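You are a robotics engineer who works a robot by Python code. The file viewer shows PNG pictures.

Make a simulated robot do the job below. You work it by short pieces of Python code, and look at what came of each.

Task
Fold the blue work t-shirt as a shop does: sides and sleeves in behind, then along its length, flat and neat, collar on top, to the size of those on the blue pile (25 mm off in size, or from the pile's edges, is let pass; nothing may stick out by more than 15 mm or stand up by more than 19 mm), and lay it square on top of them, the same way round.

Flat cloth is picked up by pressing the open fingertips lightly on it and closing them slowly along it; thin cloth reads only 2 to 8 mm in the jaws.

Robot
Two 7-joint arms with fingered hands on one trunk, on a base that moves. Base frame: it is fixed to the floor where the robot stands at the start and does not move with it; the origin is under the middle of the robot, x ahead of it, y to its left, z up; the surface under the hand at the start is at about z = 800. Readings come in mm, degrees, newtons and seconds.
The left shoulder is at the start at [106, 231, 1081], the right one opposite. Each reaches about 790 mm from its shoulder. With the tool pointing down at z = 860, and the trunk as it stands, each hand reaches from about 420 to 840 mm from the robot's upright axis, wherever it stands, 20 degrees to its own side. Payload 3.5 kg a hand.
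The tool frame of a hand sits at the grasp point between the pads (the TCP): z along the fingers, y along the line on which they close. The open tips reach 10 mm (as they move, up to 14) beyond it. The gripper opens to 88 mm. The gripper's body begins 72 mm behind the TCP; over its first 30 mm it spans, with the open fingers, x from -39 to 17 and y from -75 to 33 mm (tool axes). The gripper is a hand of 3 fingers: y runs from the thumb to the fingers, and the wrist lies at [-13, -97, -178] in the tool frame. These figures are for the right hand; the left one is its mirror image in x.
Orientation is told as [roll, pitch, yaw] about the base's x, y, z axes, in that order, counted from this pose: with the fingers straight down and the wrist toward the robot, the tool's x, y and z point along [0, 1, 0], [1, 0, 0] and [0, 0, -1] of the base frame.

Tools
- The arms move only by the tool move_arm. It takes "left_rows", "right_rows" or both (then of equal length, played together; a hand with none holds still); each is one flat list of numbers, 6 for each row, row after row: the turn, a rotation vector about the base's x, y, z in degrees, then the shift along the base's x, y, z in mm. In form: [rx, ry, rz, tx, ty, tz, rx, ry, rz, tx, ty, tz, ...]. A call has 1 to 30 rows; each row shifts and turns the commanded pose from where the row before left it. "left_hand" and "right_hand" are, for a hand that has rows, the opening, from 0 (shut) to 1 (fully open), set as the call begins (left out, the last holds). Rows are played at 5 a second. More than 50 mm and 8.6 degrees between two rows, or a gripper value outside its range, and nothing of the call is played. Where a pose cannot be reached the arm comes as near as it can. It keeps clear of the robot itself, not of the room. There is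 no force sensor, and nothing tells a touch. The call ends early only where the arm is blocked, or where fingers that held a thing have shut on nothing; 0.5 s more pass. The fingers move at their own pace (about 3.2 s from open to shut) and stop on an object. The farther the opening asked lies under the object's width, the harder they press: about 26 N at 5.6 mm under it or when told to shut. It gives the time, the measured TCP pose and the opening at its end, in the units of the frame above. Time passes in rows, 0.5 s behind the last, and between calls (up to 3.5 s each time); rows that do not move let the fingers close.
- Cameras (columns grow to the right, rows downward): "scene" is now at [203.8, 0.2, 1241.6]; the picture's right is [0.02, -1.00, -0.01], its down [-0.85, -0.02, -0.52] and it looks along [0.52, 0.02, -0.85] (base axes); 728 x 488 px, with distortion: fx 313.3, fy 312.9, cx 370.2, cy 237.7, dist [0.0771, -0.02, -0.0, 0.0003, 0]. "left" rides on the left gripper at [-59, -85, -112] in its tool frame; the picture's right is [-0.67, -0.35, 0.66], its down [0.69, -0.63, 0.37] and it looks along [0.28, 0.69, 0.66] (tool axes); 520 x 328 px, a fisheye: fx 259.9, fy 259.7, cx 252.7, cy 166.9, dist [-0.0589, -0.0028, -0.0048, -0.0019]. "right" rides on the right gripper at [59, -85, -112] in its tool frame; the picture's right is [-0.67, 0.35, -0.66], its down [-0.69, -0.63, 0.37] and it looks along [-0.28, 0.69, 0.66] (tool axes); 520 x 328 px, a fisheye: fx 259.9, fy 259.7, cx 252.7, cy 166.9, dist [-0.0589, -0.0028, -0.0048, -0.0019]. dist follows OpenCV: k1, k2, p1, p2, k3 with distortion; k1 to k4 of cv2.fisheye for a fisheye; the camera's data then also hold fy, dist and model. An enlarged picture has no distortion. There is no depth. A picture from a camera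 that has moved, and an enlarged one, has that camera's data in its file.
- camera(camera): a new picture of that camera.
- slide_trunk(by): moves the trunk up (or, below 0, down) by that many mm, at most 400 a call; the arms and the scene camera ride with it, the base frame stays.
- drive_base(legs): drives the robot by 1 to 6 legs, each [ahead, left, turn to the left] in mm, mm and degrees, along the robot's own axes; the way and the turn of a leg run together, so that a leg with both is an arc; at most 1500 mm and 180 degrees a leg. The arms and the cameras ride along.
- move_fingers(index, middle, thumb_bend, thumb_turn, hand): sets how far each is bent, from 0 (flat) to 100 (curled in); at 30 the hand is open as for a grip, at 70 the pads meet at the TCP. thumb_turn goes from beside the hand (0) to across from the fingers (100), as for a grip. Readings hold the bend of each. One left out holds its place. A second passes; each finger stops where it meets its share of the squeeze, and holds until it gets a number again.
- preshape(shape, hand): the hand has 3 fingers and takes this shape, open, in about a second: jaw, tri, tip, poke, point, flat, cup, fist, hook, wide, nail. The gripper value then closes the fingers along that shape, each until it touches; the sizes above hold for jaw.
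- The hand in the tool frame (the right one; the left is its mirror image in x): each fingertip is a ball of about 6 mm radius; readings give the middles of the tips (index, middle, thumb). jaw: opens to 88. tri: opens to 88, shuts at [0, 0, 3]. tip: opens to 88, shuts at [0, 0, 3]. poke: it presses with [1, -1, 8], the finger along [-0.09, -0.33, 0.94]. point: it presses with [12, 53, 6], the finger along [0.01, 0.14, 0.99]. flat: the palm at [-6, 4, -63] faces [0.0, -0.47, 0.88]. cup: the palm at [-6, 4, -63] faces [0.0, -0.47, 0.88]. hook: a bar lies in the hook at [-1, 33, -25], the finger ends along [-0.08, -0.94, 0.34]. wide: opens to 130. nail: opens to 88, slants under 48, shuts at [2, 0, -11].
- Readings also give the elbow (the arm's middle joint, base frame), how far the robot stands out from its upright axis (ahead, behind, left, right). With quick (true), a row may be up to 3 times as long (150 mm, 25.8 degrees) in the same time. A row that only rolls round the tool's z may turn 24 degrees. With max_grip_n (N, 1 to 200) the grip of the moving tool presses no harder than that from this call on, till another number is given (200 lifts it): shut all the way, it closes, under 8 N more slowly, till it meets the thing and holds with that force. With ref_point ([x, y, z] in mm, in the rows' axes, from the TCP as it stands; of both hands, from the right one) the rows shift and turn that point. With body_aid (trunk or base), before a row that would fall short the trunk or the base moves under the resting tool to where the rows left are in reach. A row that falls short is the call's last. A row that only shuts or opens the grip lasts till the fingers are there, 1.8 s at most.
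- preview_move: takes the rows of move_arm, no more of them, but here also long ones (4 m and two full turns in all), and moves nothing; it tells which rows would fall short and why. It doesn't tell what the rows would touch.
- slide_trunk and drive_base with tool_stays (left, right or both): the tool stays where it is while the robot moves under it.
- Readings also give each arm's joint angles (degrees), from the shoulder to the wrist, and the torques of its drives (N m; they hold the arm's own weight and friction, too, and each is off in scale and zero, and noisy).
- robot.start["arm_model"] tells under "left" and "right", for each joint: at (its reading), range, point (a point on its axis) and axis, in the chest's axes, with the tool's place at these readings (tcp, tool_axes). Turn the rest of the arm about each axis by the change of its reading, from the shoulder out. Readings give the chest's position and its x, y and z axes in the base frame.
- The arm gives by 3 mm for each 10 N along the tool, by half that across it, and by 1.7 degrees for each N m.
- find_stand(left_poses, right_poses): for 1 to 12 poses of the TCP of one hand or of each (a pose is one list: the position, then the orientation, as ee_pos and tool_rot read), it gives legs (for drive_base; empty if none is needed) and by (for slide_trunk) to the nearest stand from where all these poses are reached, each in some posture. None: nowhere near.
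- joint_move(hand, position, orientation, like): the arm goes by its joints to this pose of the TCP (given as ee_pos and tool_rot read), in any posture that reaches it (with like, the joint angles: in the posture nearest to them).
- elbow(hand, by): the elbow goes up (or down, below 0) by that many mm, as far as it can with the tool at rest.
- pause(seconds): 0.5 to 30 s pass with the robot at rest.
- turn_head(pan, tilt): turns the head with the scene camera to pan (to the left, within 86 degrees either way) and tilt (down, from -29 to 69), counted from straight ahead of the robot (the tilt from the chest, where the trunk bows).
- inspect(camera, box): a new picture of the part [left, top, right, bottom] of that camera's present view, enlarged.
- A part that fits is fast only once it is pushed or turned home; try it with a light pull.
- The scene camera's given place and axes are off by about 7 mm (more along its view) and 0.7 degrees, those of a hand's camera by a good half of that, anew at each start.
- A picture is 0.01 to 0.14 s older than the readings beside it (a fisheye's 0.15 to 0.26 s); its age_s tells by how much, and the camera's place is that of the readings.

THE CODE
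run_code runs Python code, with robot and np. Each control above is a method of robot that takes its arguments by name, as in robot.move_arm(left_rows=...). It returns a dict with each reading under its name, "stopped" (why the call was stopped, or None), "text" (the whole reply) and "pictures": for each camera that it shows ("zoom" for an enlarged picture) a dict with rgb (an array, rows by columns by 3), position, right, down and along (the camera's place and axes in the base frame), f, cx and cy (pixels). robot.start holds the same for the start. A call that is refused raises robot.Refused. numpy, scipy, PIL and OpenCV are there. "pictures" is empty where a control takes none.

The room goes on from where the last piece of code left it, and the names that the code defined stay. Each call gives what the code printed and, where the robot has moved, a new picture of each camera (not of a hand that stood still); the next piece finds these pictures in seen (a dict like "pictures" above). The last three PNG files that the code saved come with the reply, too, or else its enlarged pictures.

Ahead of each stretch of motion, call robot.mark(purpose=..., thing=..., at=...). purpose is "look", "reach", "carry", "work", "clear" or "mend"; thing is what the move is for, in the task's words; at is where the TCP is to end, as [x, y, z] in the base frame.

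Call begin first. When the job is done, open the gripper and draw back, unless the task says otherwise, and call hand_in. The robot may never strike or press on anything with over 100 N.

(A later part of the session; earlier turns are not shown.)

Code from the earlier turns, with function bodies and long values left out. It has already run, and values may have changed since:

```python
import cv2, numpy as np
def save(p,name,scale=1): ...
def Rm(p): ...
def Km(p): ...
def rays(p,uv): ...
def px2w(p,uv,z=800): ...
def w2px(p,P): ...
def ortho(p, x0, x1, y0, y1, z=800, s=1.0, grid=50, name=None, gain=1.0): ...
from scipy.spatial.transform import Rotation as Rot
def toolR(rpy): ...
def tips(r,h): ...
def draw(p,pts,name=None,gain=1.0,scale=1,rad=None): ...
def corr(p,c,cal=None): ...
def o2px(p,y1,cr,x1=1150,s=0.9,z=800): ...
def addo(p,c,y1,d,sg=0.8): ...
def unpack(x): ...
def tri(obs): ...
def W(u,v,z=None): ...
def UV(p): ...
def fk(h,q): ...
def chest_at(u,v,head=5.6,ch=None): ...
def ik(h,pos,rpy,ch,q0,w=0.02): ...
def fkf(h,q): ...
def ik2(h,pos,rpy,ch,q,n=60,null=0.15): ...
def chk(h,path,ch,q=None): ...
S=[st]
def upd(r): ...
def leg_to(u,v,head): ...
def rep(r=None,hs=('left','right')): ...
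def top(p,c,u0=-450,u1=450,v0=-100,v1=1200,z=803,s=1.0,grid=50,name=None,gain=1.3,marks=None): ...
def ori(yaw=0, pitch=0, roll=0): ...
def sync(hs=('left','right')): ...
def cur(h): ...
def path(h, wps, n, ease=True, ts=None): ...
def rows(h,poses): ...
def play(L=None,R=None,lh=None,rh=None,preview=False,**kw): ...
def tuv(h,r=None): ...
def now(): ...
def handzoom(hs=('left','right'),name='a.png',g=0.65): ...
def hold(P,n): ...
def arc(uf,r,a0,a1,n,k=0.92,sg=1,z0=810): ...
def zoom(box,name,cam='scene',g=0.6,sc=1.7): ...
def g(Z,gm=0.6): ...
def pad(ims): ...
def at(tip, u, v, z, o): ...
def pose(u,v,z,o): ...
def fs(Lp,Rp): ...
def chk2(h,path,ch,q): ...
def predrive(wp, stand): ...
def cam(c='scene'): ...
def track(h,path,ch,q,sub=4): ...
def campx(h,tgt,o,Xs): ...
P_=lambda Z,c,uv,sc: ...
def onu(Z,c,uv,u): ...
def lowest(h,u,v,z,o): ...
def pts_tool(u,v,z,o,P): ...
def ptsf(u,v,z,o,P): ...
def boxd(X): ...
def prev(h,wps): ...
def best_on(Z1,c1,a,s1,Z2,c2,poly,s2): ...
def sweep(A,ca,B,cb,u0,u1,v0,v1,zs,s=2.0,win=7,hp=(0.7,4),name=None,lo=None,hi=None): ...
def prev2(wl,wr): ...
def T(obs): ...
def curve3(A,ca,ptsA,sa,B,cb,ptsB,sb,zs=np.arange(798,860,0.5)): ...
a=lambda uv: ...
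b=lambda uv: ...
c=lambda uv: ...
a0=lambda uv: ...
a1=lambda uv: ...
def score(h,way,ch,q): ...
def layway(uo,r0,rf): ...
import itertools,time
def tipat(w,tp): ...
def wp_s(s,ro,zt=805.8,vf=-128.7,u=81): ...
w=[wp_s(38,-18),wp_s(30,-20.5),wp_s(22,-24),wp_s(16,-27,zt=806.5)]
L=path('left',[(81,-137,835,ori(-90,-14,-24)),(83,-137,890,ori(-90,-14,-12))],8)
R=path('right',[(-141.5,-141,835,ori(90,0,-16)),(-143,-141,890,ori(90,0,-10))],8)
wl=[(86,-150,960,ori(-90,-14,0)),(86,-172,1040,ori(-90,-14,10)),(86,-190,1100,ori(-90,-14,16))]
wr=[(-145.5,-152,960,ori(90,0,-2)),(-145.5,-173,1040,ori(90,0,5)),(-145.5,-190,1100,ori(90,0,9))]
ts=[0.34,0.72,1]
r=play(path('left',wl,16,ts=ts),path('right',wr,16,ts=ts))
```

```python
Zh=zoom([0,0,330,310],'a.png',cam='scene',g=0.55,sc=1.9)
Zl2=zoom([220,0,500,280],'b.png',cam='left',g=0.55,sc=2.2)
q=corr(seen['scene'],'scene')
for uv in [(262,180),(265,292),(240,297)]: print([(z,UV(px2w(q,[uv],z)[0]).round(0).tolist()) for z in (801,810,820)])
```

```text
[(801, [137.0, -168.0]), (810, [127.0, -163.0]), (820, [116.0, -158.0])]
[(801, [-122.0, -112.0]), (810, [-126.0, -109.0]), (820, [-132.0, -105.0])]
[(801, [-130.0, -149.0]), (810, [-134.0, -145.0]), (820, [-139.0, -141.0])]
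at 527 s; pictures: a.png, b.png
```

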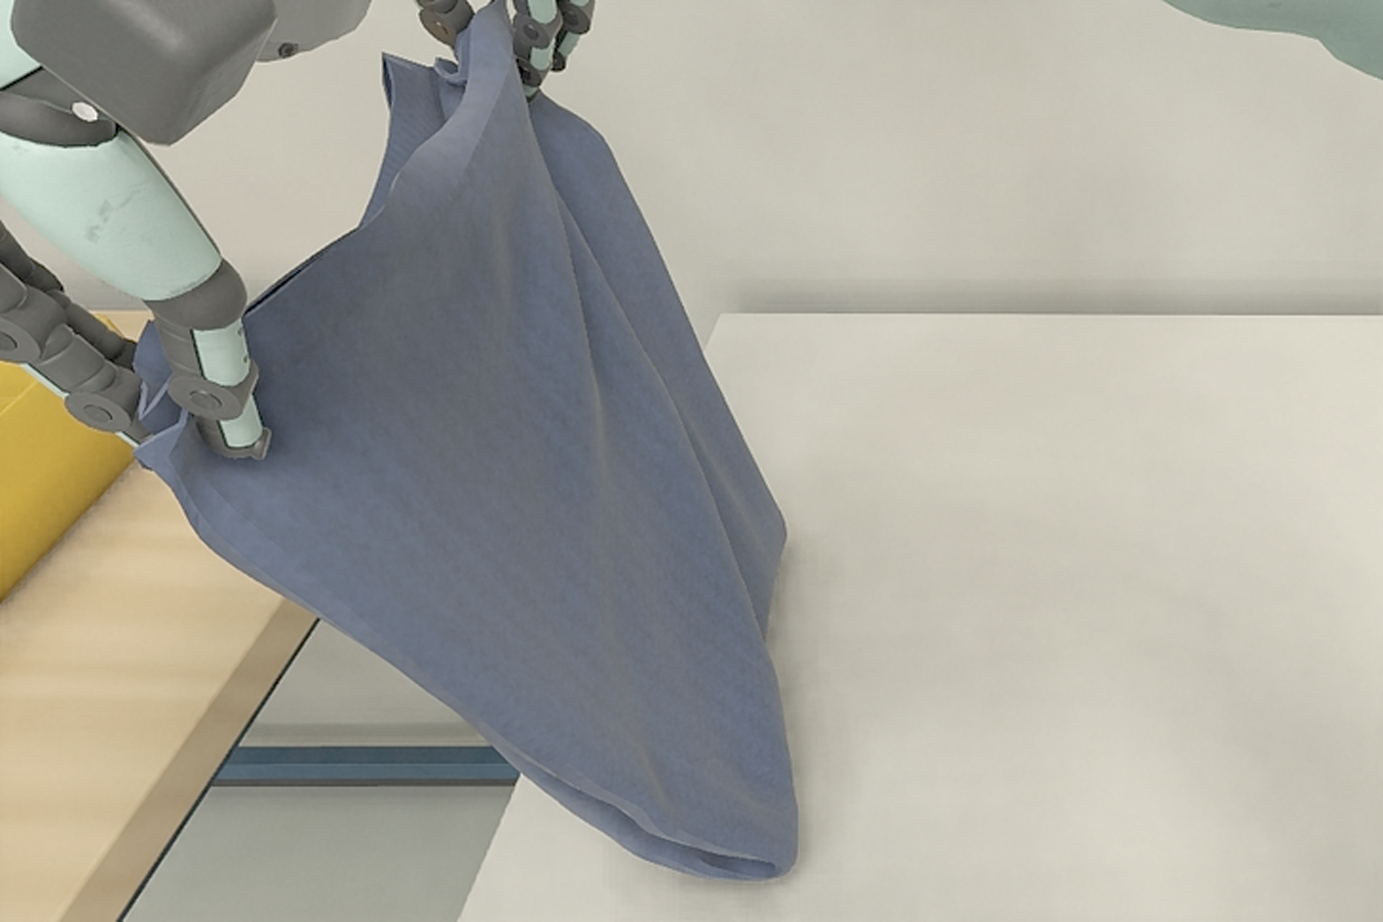

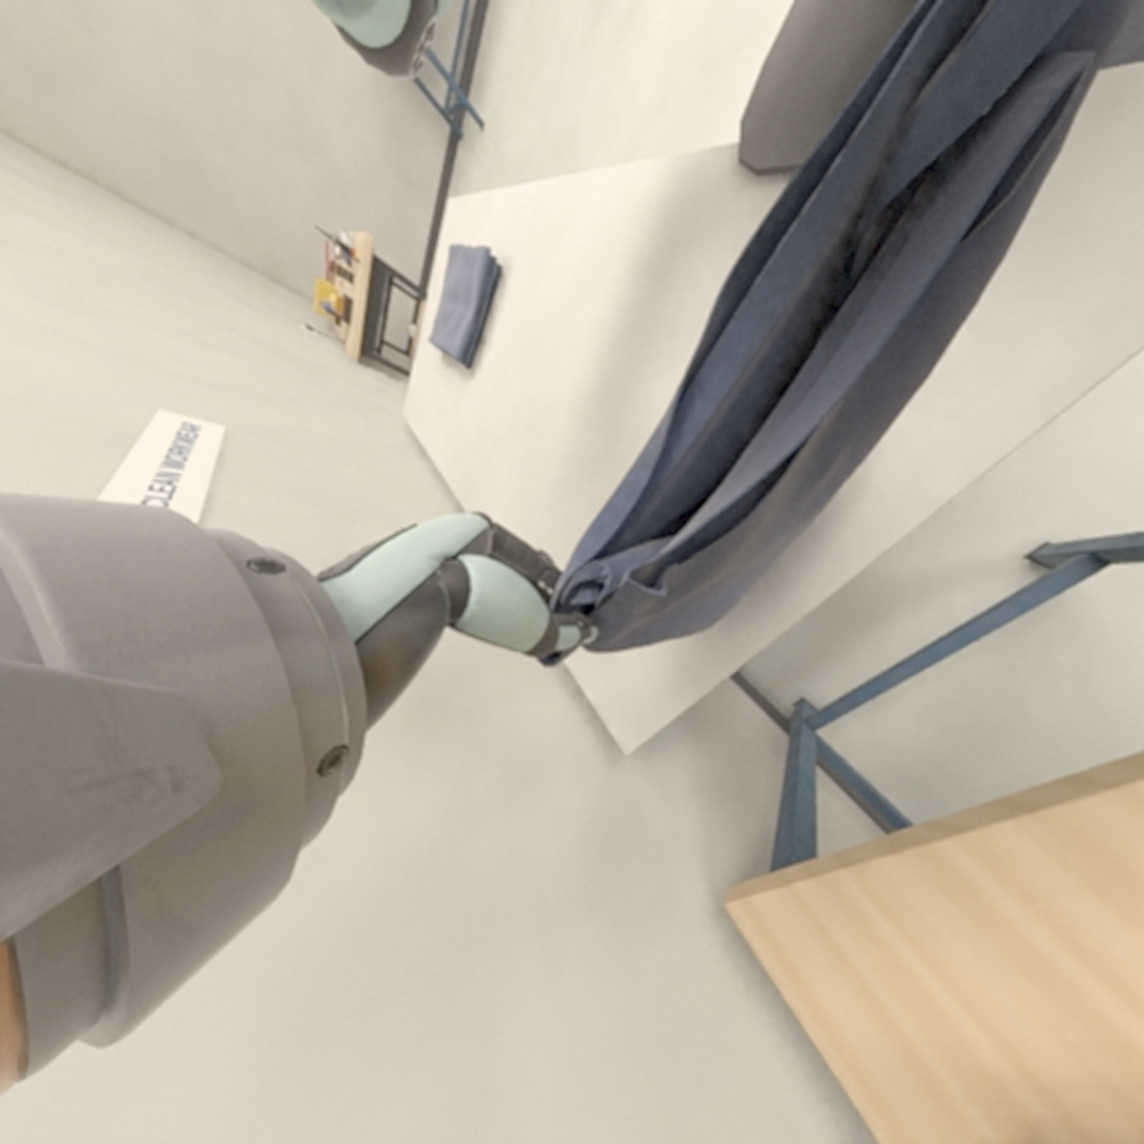

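```python
robot.mark(purpose='carry',thing="blue t-shirt to the blue pile",at=W(-145.5,-190,1200).tolist())
r=upd(robot.slide_trunk(by=100)); rep()
print(r['chest position'],[ (k,v) for k,v in r.items() if 'chest' in k or 'stands' in k])
Ph=cam('scene'); save(255*(Ph['rgb']/255.)**0.7,'a.png',1.7)
```

```text
t 529.0 stopped None base [-563.5   48.3] 5.1 chest 1146.9
  left [  89.3 -192.8] 1173.4 [14.1, 15.8, -84.5] w 0.0 q [105.1, 42.8, -45.5, 34.1, 133.5, -126.1, -33.1] tq [15.76, 4.79, 3.69, 1.45, 0.4, 0.2, 0.11]
  right [-142.8 -192.1] 1174.1 [0.3, -8.8, 95.7] w 0.0 q [117.9, 15.2, -63.7, 66.7, 131.6, -68.9, 6.9] tq [14.21, 8.51, 4.18, -0.77, 0.13, 0.64, 0.04]
[99.6, -26.0, 1146.9] [('stands out', [670.0, 250.0, 380.0, 300.0]), ('chest position', [99.6, -26.0, 1146.9]), ('chest axes', [[0.9852, 0.0896, -0.1464], [-0.0908, 0.9959, -0.0017], [0.1457, 0.0149, 0.9892]])]
at 529 s; pictures: scene, right, left, a.png
```

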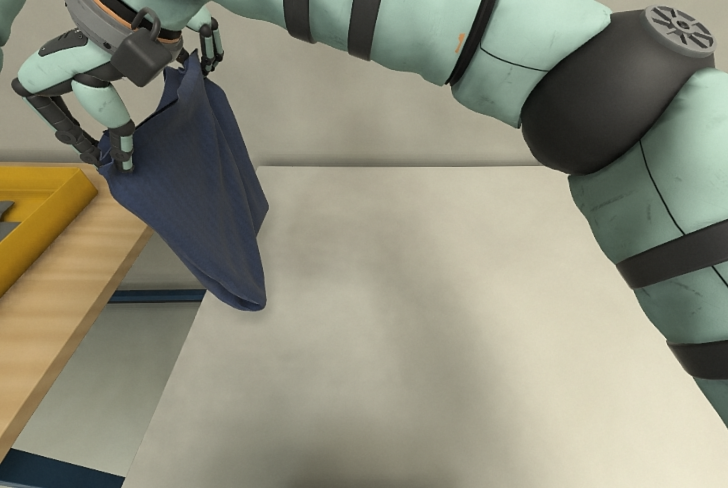

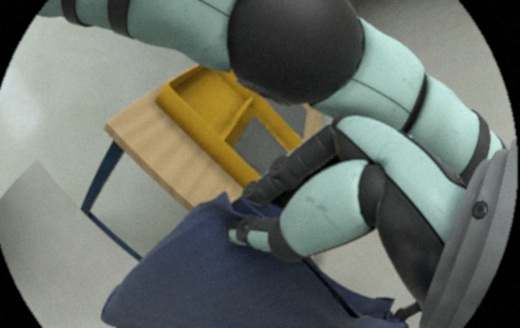

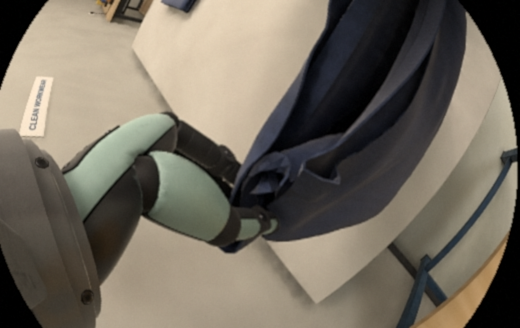

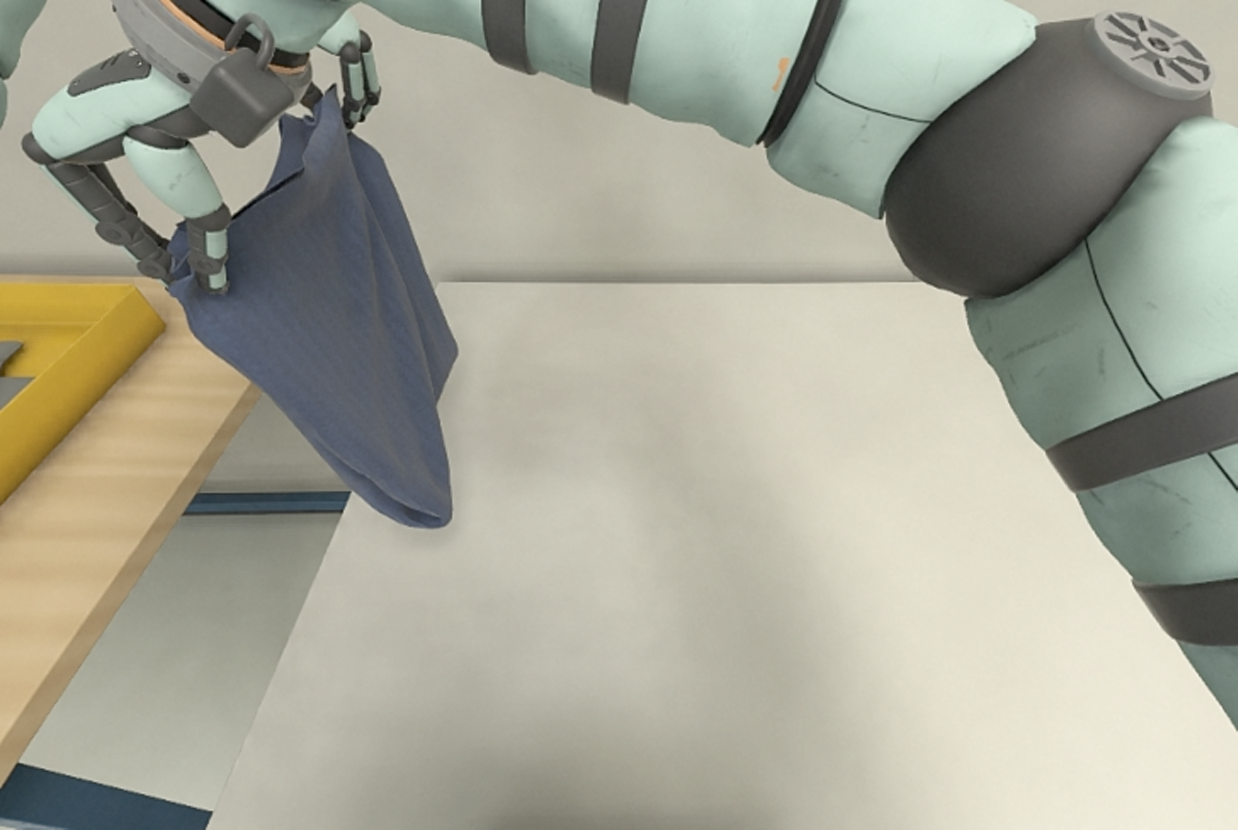

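```python
sync()
Ph=cam('scene'); Prr=cam('right')
Zh=zoom([190,180,310,330],'a.png',cam='scene',g=0.55,sc=1.9)
Zr=zoom([80,240,190,328],'b.png',cam='right',g=0.55,sc=2.2)
T([(Ph,'scene',np.array((262,308.))),(Prr,'right',np.array((103,314.)))])
x,y,h=S[0]['robot x, y, heading']; Rz=Rot.from_euler('z',h,degrees=True).as_matrix()
CH1=(Rz.T@(np.array(S[0]['chest position'])-[x,y,0]),Rz.T@np.array(S[0]['chest axes']).T); print(CH1)
qL=np.array(S[0]['left_joint angles']); qR=np.array(S[0]['right_joint angles'])
for bu,bv,hd in itertools.product((-545,-525),(1000,1040,1080),(5.6,0)):
    ch=chest_at(bu,bv,hd,CH1)
    print(bu,bv,hd,'L',score('left',[(u,v,z,ori(-90,-14,ro)) for u,v,z,ro in layway(24,16,40)],ch,qL),'R',score('right',[(u,v,z,ori(90,0,ro)) for u,v,z,ro in layway(-207,9,35)],ch,qR))
```

```text
[-127.8 -131.8] 873.9 [2.9, 2.9]
(array([  20.8,    5.3, 1146.9]), array([[ 1. , -0. ,  0.1],
       [ 0. ,  1. ,  0. ],
       [-0.1, -0. ,  1. ]]))
-545 1000 5.6 L (17, 0, 1102) R (16, 0, 923)
-545 1000 0 L (16, 0, 1096) R (21, 0, 912)
-545 1040 5.6 L (16, 0, 1095) R (17, 0, 937)
-545 1040 0 L (14, 0, 1100) R (21, 0, 922)
-545 1080 5.6 L (14, 0, 1098) R (20, 0, 956)
-545 1080 0 L (11, 0, 1106) R (13, 0, 937)
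-525 1000 5.6 L (17, 0, 1098) R (12, 0, 938)
-525 1000 0 L (15, 0, 1100) R (16, 0, 924)
-525 1040 5.6 L (14, 0, 1099) R (13, 0, 958)
-525 1040 0 L (12, 0, 1106) R (18, 0, 939)
-525 1080 5.6 L (12, 0, 1104) R (16, 0, 984)
-525 1080 0 L (10, 0, 1113) R (15, 0, 958)
at 530 s; pictures: a.png, b.png
```

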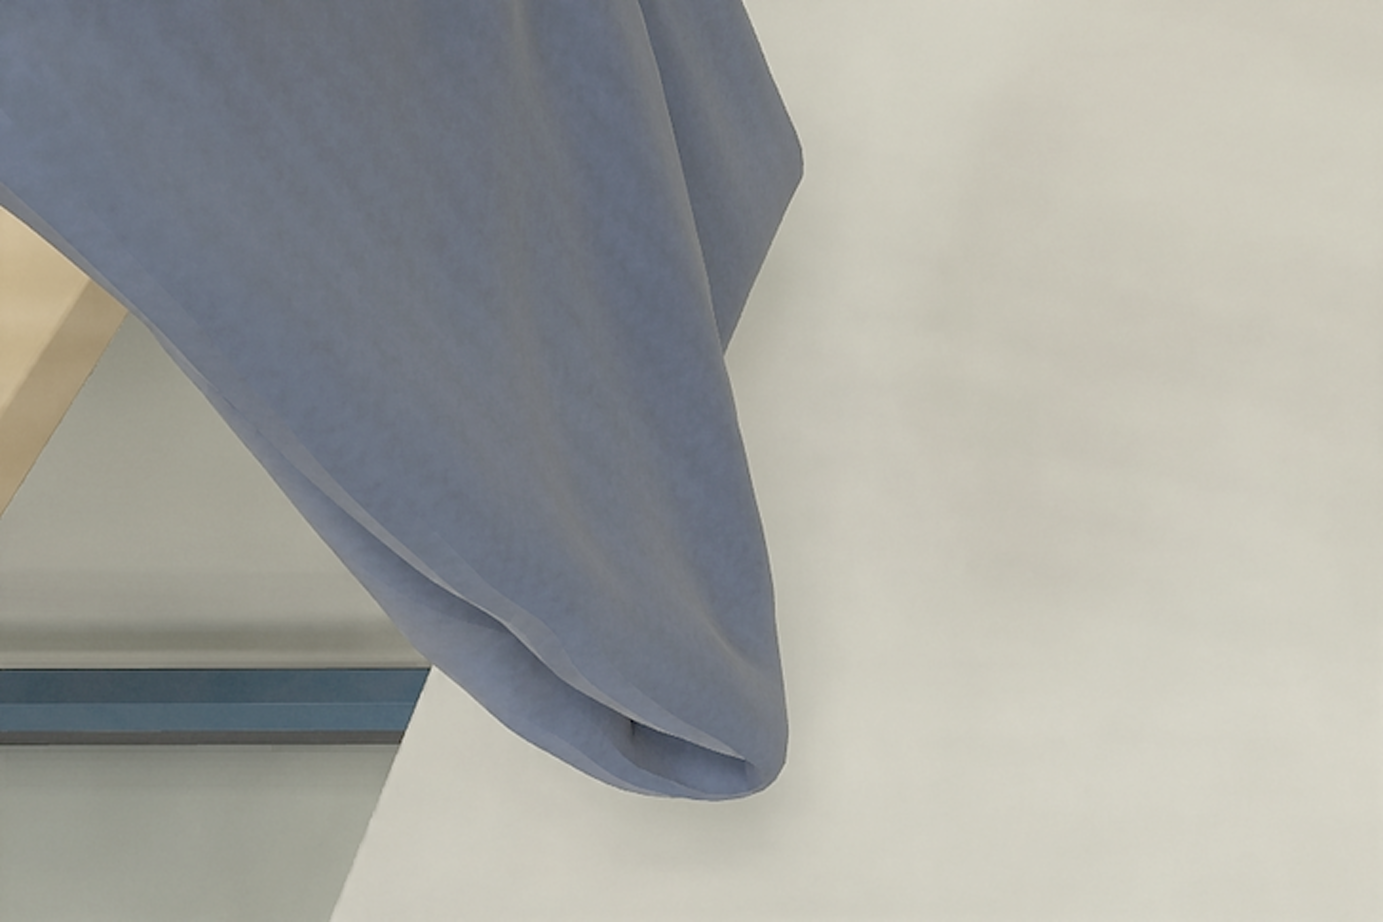

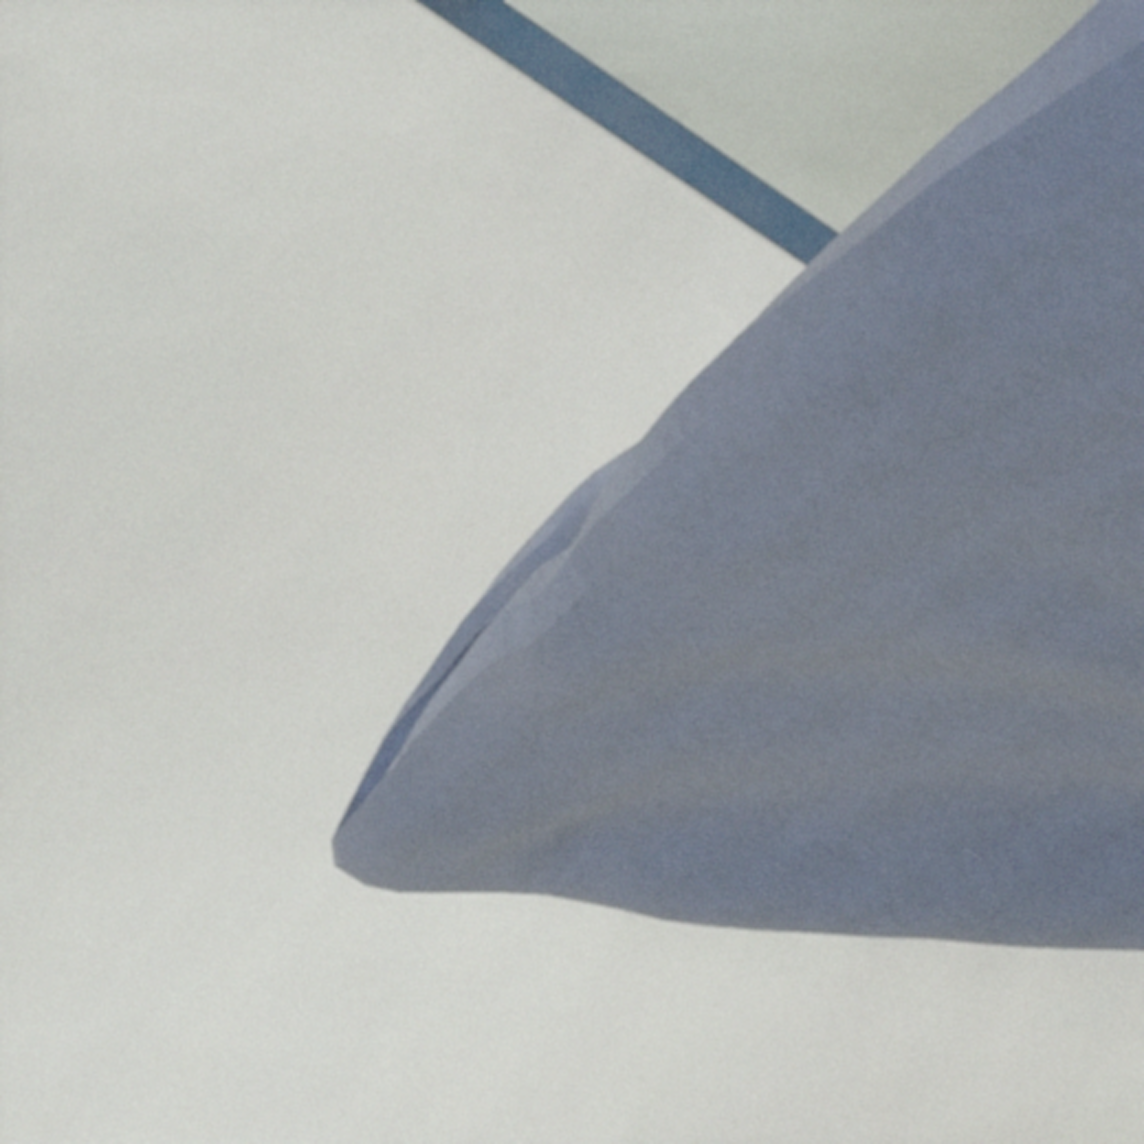

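```python
robot.mark(purpose='carry',thing="blue t-shirt to the blue pile",at=W(-115,775,1174).tolist())
r=upd(robot.drive_base(legs=[leg_to(-535,1015,5.6)])); sync(); rep()
```

```text
t 536.3 stopped None base [-527.5 1017.6] 6.5 chest 1146.8
  left [117.1 768.1] 1175.8 [13.7, 15.7, -83.7] w 0.0 q [108.3, 44.4, -57.7, 32.9, 141.6, -121.6, -36.5] tq [15.94, 3.1, 3.88, 0.78, 0.33, 0.3, 0.14]
  right [-115.3  772.4] 1175.6 [0.1, -8.8, 96.6] w 0.0 q [118.1, 15.2, -63.7, 66.9, 131.6, -68.9, 7.1] tq [13.08, 9.06, 4.15, -0.77, 0.16, 0.56, 0.05]
at 537 s; pictures: scene, right, left
```

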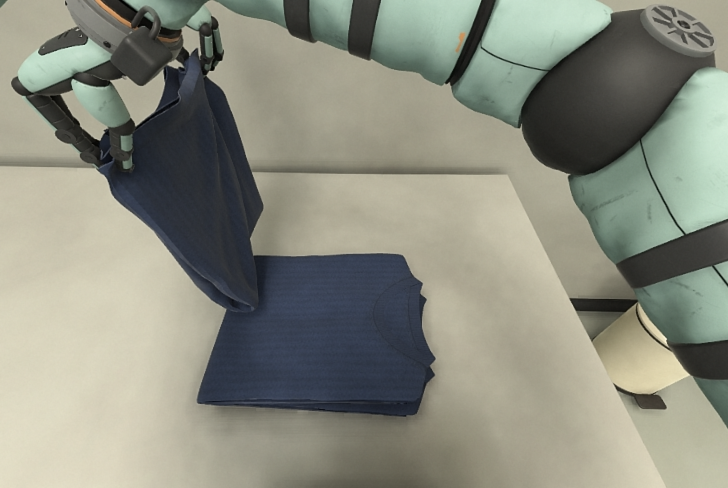

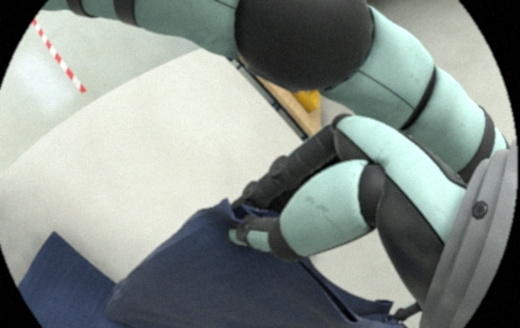

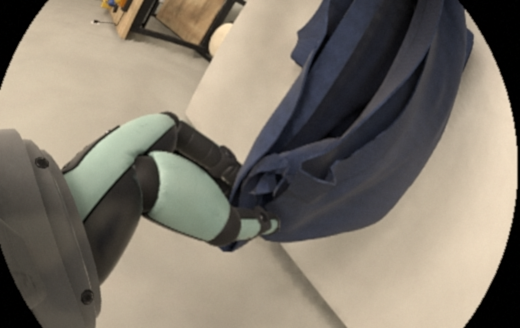

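```python
Zp=zoom([180,230,460,430],'c.png',cam='scene',g=0.55,sc=1.9)
top(Zp,'scene',-270,100,720,1180,z=858,s=2.8,grid=25,name='a.png',gain=2)
Zr=zoom([10,210,190,328],'b.png',cam='right',g=0.55,sc=2.2)
```

```text
at 538 s; pictures: c.png, a.png, b.png
```

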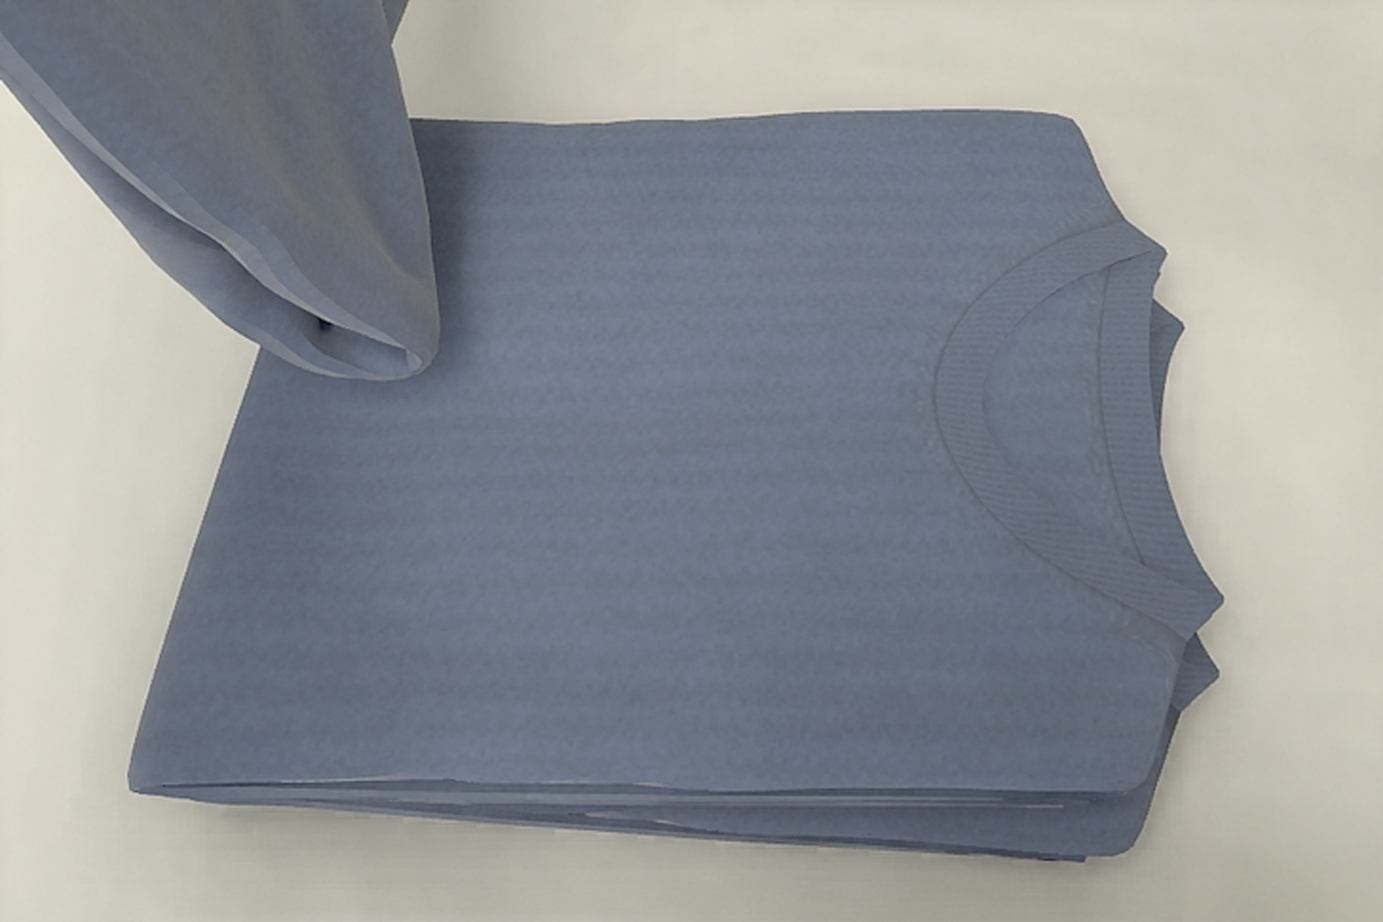

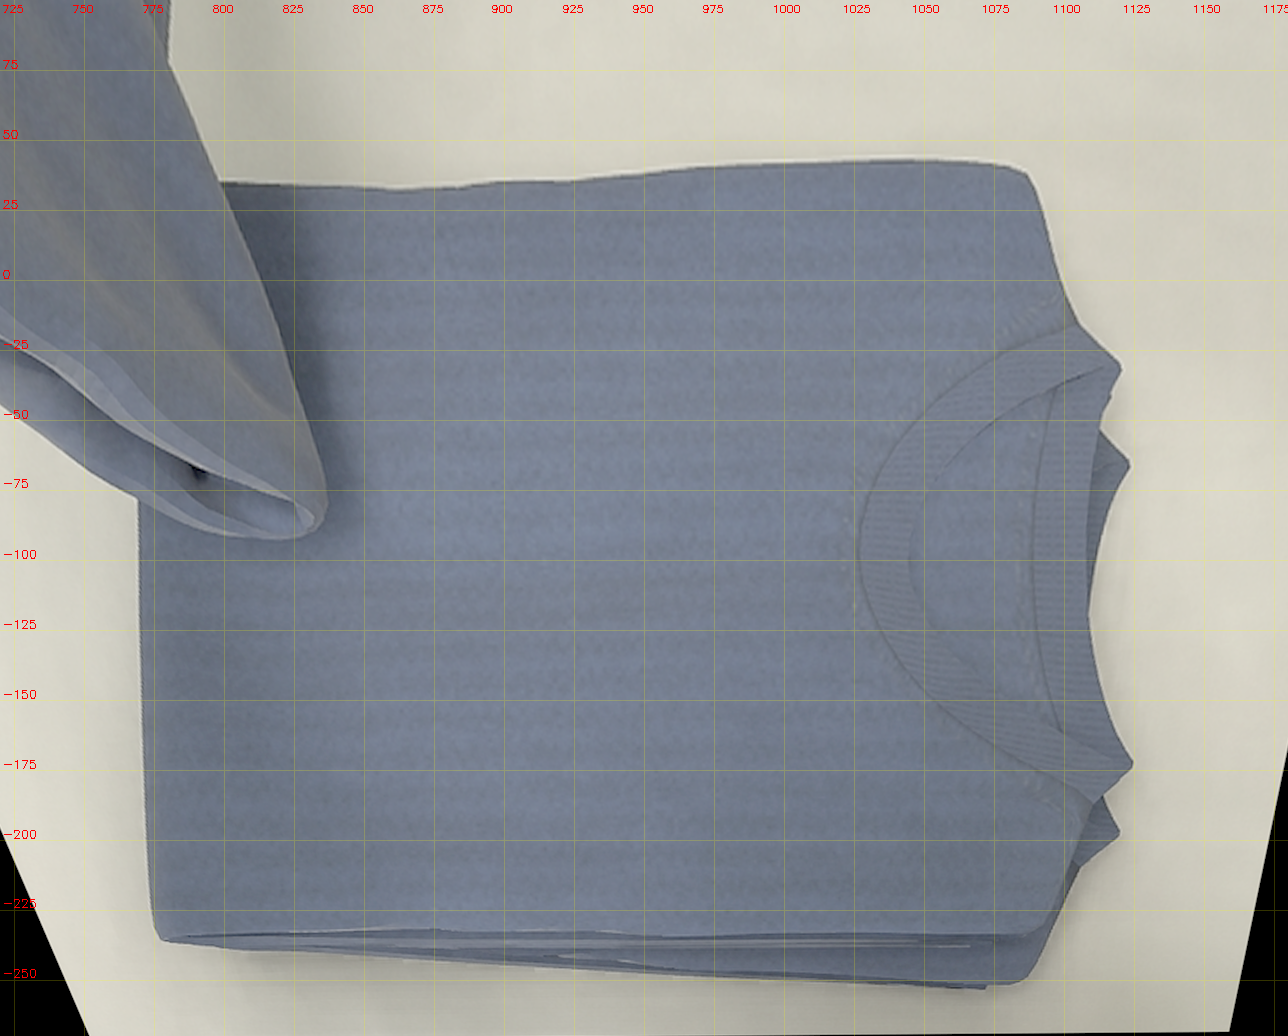

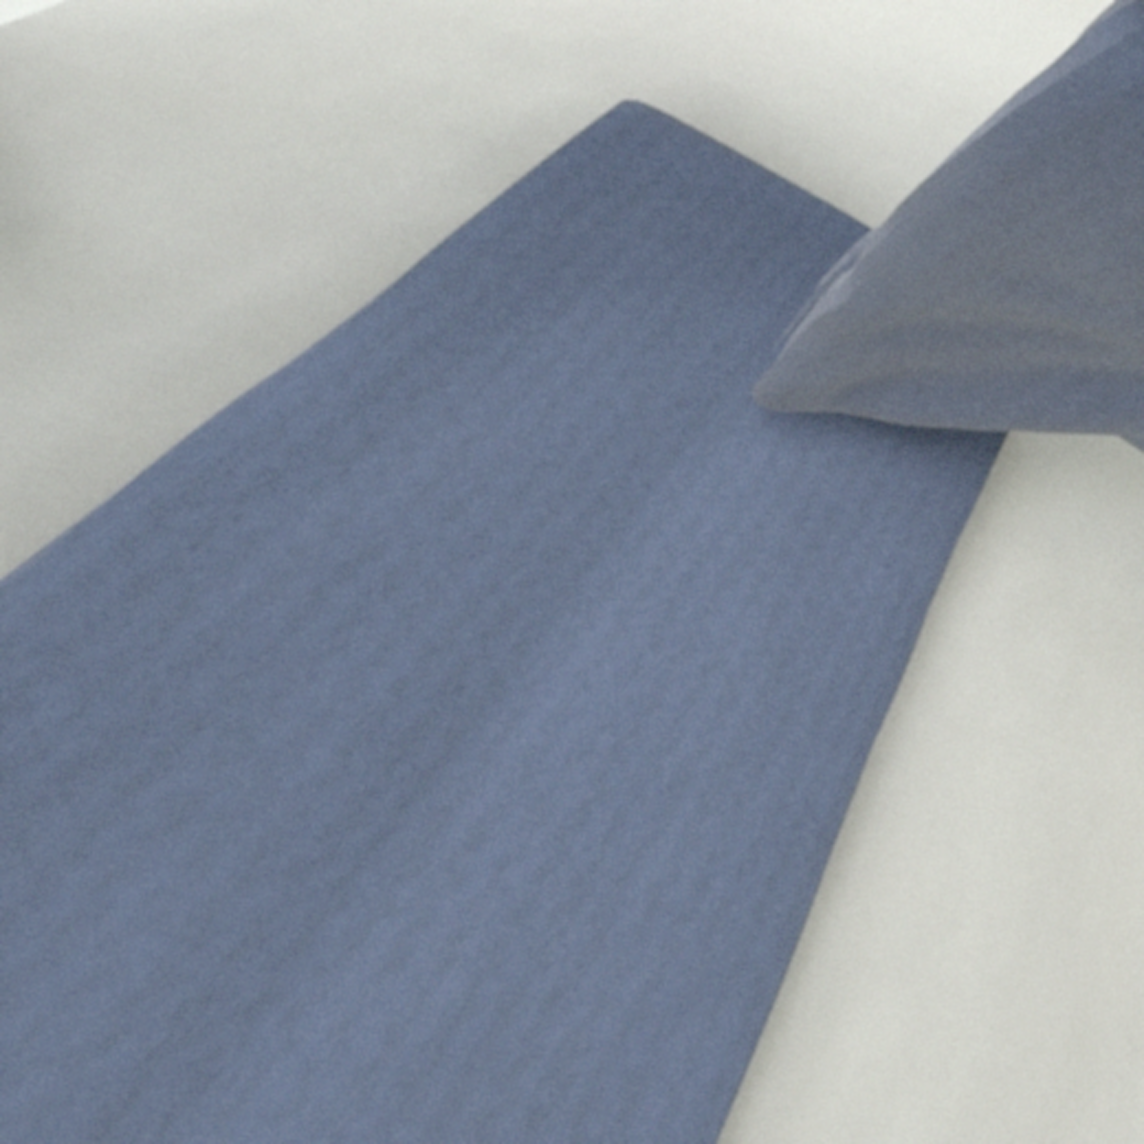

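```python
T([P_(Zp,'scene',(428,362),1.9),P_(Zr,'right',(757,392),2.2)]); T([P_(Zp,'scene',(130,785),1.9),P_(Zr,'right',(630,100),2.2)])
UR,UL=-210,22
oLr=lambda ro:ori(-90,-14,ro); oRr=lambda ro:ori(90,0,ro)
wl=[(95,752,1190,oLr(17)),(40,715,1188,oLr(19)),(UL,706,1172,oLr(20))]
wr=[(-137,755,1193,oRr(9)),(-192,717,1194,oRr(9)),(UR,708,1179,oRr(9))]
wl2=[(UL,725,1153,oLr(21)),(UL,786,1139,oLr(23)),(UL,855,1091,oLr(27)),(UL,934,1018,oLr(32)),(UL,1003,945,oLr(37)),(UL,1048,898,oLr(40)),(UL,1067,880,oLr(40))]
wr2=[(UR,727,1160,oRr(10)),(UR,790,1145,oRr(13)),(UR,860,1095,oRr(18)),(UR,940,1020,oRr(25)),(UR,1010,945,oRr(31)),(UR,1055,898,oRr(35)),(UR,1074,880,oRr(35))]
print(prev2(wl+wl2,wr+wr2))
ch=(np.array(S[0]['chest position']),np.array(S[0]['chest axes']).T)
chk2('left',wl+wl2,ch,np.array(S[0]['left_joint angles'])); chk2('right',wr+wr2,ch,np.array(S[0]['right_joint angles']))
print(lowest('right',*wr2[-1]),lowest('left',*wl2[-1]))
```

```text
[-97.7 843.1] 880.0 [0.0, 0.0]
[-231.4  772.4] 848.0 [0.1, 0.1]
every row is in reach
  left 95 752 1190 [ 103.7   47.2  -43.9   41.9  137.6 -131.6  -26.7] err 0.0 elb [-182.2  673.9] 1243 mg 26
  left 40 715 1188 [ 102.8   65.5  -58.    66.   149.2 -122.3  -24.8] err 0.0 elb [-230.3  596. ] 1252 mg 15
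  left 22 706 1172 [ 100.9   70.8  -60.    74.3  148.8 -117.7  -25.5] err 0.0 elb [-248.4  574.3] 1248 mg 15
  left 22 725 1153 [  99.1   69.8  -60.    78.5  145.3 -114.   -24.1] err 0.0 elb [-244.   575.8] 1240 mg 19
  left 22 786 1139 [ 101.    63.8  -62.4   82.5  140.5 -110.2  -17.3] err 0.0 elb [-222.7  600.5] 1241 mg 24
  left 22 855 1091 [ 100.5   54.6  -66.3   85.8  131.2 -104.9  -10.2] err 0.0 elb [-194.   638.5] 1227 mg 33
  left 22 934 1018 [  98.    39.8  -70.4   82.7  119.6 -101.7   -3.1] err 0.0 elb [-162.6  703.6] 1193 mg 44
  left 22 1003 945 [  94.    22.8  -71.9   70.6  109.1 -102.2   -0.3] err 0.0 elb [-151.7  782.1] 1145 mg 46
  left 22 1048 898 [  90.8    9.2  -69.8   55.8  100.6 -102.7   -2.9] err 0.0 elb [-163.1  844.8] 1109 mg 32
  left 22 1067 880 [  89.4    3.5  -67.5   48.4   96.  -101.3   -5.9] err 0.0 elb [-172.9  870.7] 1096 mg 26
  right -137 755 1193 [108.3   2.2 -37.2  65.4 110.9 -91.3  21.8] err 0.0 elb [-178.3 1118.5] 1205 mg 25
  right -192 717 1194 [113.2  -1.4 -41.2  67.  108.9 -86.   28.1] err 0.0 elb [-193.5 1094.2] 1220 mg 22
  right -210 708 1179 [113.3  -1.7 -44.8  70.  107.4 -82.2  30.3] err 0.0 elb [-194.4 1092.1] 1219 mg 21
  right -210 727 1160 [109.1   2.6 -48.   78.8 105.5 -79.   32.6] err 0.0 elb [-179.1 1116.7] 1205 mg 26
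  right -210 790 1145 [101.7  14.7 -49.9  97.7 103.5 -75.3  37.2] err 0.0 elb [-154.3 1186. ] 1186 mg 38
  right -210 860 1095 [ 89.6  28.6 -53.  117.   95.6 -65.2  36.4] err 0.0 elb [-149.6 1274.9] 1142 mg 27
  right -210 940 1020 [ 68.   43.2 -53.1 131.4  86.5 -52.5  22.5] err 0.0 elb [-195.  1379.7] 1063 mg 13
  right -210 1010 945 [ 46.1  55.4 -51.3 133.2  94.3 -37.8 -11.8] err 0.0 elb [-279.6 1458.3] 1018 mg 11
  right -210 1055 898 [ 21.2  48.5 -32.5 127.9 110.8 -52.8 -35.7] err 0.0 elb [-372.5 1459.6] 944 mg 16
  right -210 1074 880 [ 13.2  41.8 -23.5 125.3 113.9 -65.1 -37.7] err 0.0 elb [-409.2 1441. ] 914 mg 19
{'cam': [-269.0, 1208.0, 923.0], 'wrist': [-197.0, 1256.0, 970.0], 'heel': [-227.0, 1177.0, 896.0], 'heel2': [-171.0, 1177.0, 896.0]} {'cam': [-62.0, 1063.0, 1007.0], 'wrist': [-8.0, 1106.0, 1077.0], 'heel': [-12.0, 1052.0, 979.0], 'heel2': [42.0, 1061.0, 989.0]}
at 538 s; pictures: scene
```

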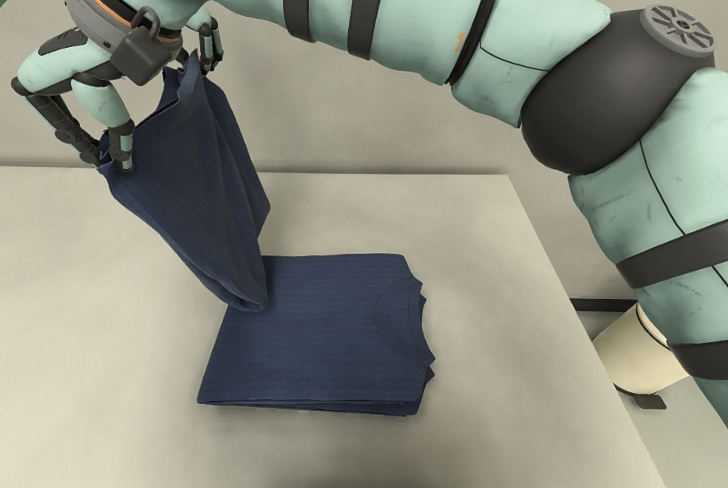

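```python
wl=[(98,753,1181,oLr(17)),(45,708,1178,oLr(19)),(UL,690,1150,oLr(20))]
wr=[(-134,756,1183,oRr(9)),(-187,710,1184,oRr(9)),(UR,692,1158,oRr(9))]
print(prev2(wl,wr))
robot.mark(purpose='carry',thing="blue t-shirt: its fold to the pile's left edge",at=W(*wr[-1][:3]).tolist())
ts=[0.23,0.72,1]
r=play(path('left',wl,13,ts=ts),path('right',wr,13,ts=ts))
```

```text
right hand would fall short: row 3 (row 3: the arm would meet the robot's body; short by 29.0 mm and 0.0 degrees; the last pose is in reach with the trunk moved by 100.0 mm; with body_aid the robot looks for a place from which the rows are in reach)
t 541.1 stopped None base [-527.5 1017.6] 6.5 chest 1146.8
  left [ 35.3 703.3] 1172.8 [14.2, 19.5, -84.4] w 0.0 q [99.0, 68.4, -55.6, 70.3, 147.9, -121.0, -25.6] tq [12.48, 3.42, 6.09, -0.33, 0.24, 0.21, 0.1]
  right [-191.2  709.5] 1183.0 [0.3, -9.2, 95.6] w 0.0 q [125.8, 6.9, -64.9, 66.4, 126.6, -63.1, 17.8] tq [11.45, 10.21, 4.02, -1.5, 0.07, 0.49, 0.01]
   left meas-cmd [ 14.6 -11.9  22.8] tips [[-5.6, 5.1, 4.1], [9.9, 3.7, 3.9], [-1.2, -10.4, 2.9]]
   right meas-cmd [ 20.5 -15.6  25. ] tips [[4.9, 2.5, 2.5], [-9.0, 3.0, 3.9], [-0.2, -10.8, 2.8]]
clock: 541.1
left_ee_pos: [739.3, -626.5, 1172.8]
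left_tool_rot: [14.2, 19.5, -84.4]
left_gripper_width: 0.0
left_shape: jaw
left_bend: [70.0, 71.0, 70.0, 100.0]
left_fingertips: [[-5.6, 5.1, 4.1], [9.9, 3.7, 3.9], [-1.2, -10.4, 2.9]]
left_joint angles: [99.0, 68.4, -55.6, 70.3, 147.9, -121.0, -25.6]
left_joint torques: [12.48, 3.42, 6.09, -0.33, 0.24, 0.21, 0.1]
left_elbow: [453.0, -536.0, 1243.0]
right_ee_pos: [514.5, -654.8, 1183.0]
right_tool_rot: [0.3, -9.2, 95.6]
right_gripper_width: 0.0
right_shape: jaw
right_bend: [70.0, 71.0, 68.0, 100.0]
right_fingertips: [[4.9, 2.5, 2.5], [-9.0, 3.0, 3.9], [-0.2, -10.8, 2.8]]
right_joint angles: [125.8, 6.9, -64.9, 66.4, 126.6, -63.1, 17.8]
right_joint torques: [11.45, 10.21, 4.02, -1.5, 0.07, 0.49, 0.01]
right_elbow: [539.0, -1061.0, 1285.0]
right hand out of reach, approached as far as the arm can: row 10 (row 10: the arm would meet the robot's body; short by 8.0 mm and 0.0 degrees)
left joints allow a turn about the tool's z of: [20.0, -100.0]
right joints allow a turn about the tool's z of: [10.0, 0.0]
trunk travel left (down, up): [-224.0, 231.0]
robot x, y, heading: [209.8, -994.2, 6.5]
stands out: [580.0, 260.0, 500.0, 310.0]
chest position: [225.8, -989.7, 1146.8]
chest axes: [[0.984, 0.1043, -0.1447], [-0.1057, 0.9944, -0.0019], [0.1436, 0.0172, 0.9895]]
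head pan, tilt: [0.0, 38.0]
at 541 s; pictures: scene, right, left
```

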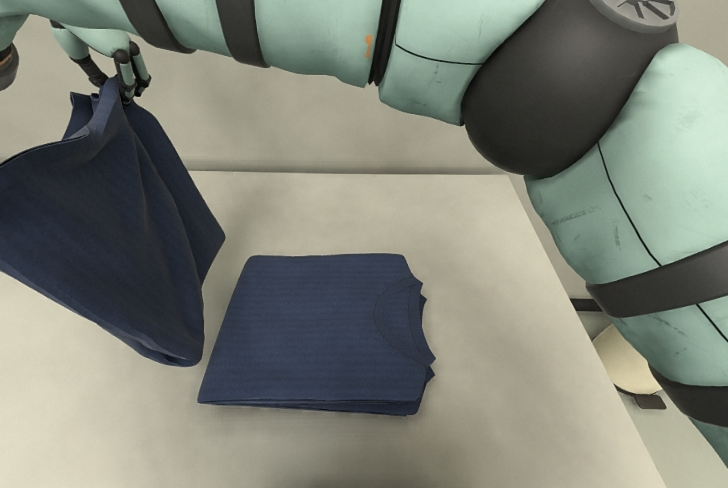

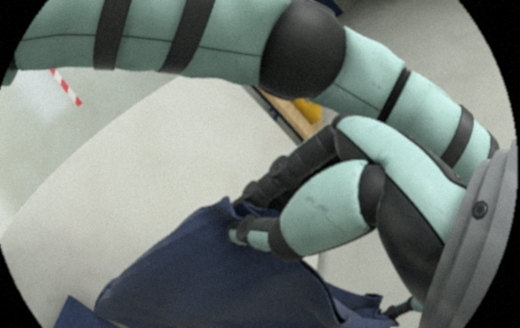

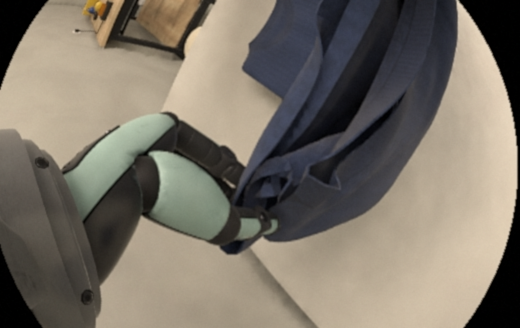

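```python
sync()
Zp=zoom([60,200,300,420],'a.png',cam='scene',g=0.55,sc=1.9)
Zr=zoom([40,220,190,328],'b.png',cam='right',g=0.55,sc=2.2)
Zl=zoom([230,0,500,270],'c.png',cam='left',g=0.55,sc=2.2)
```

```text
at 542 s; pictures: a.png, b.png, c.png
```

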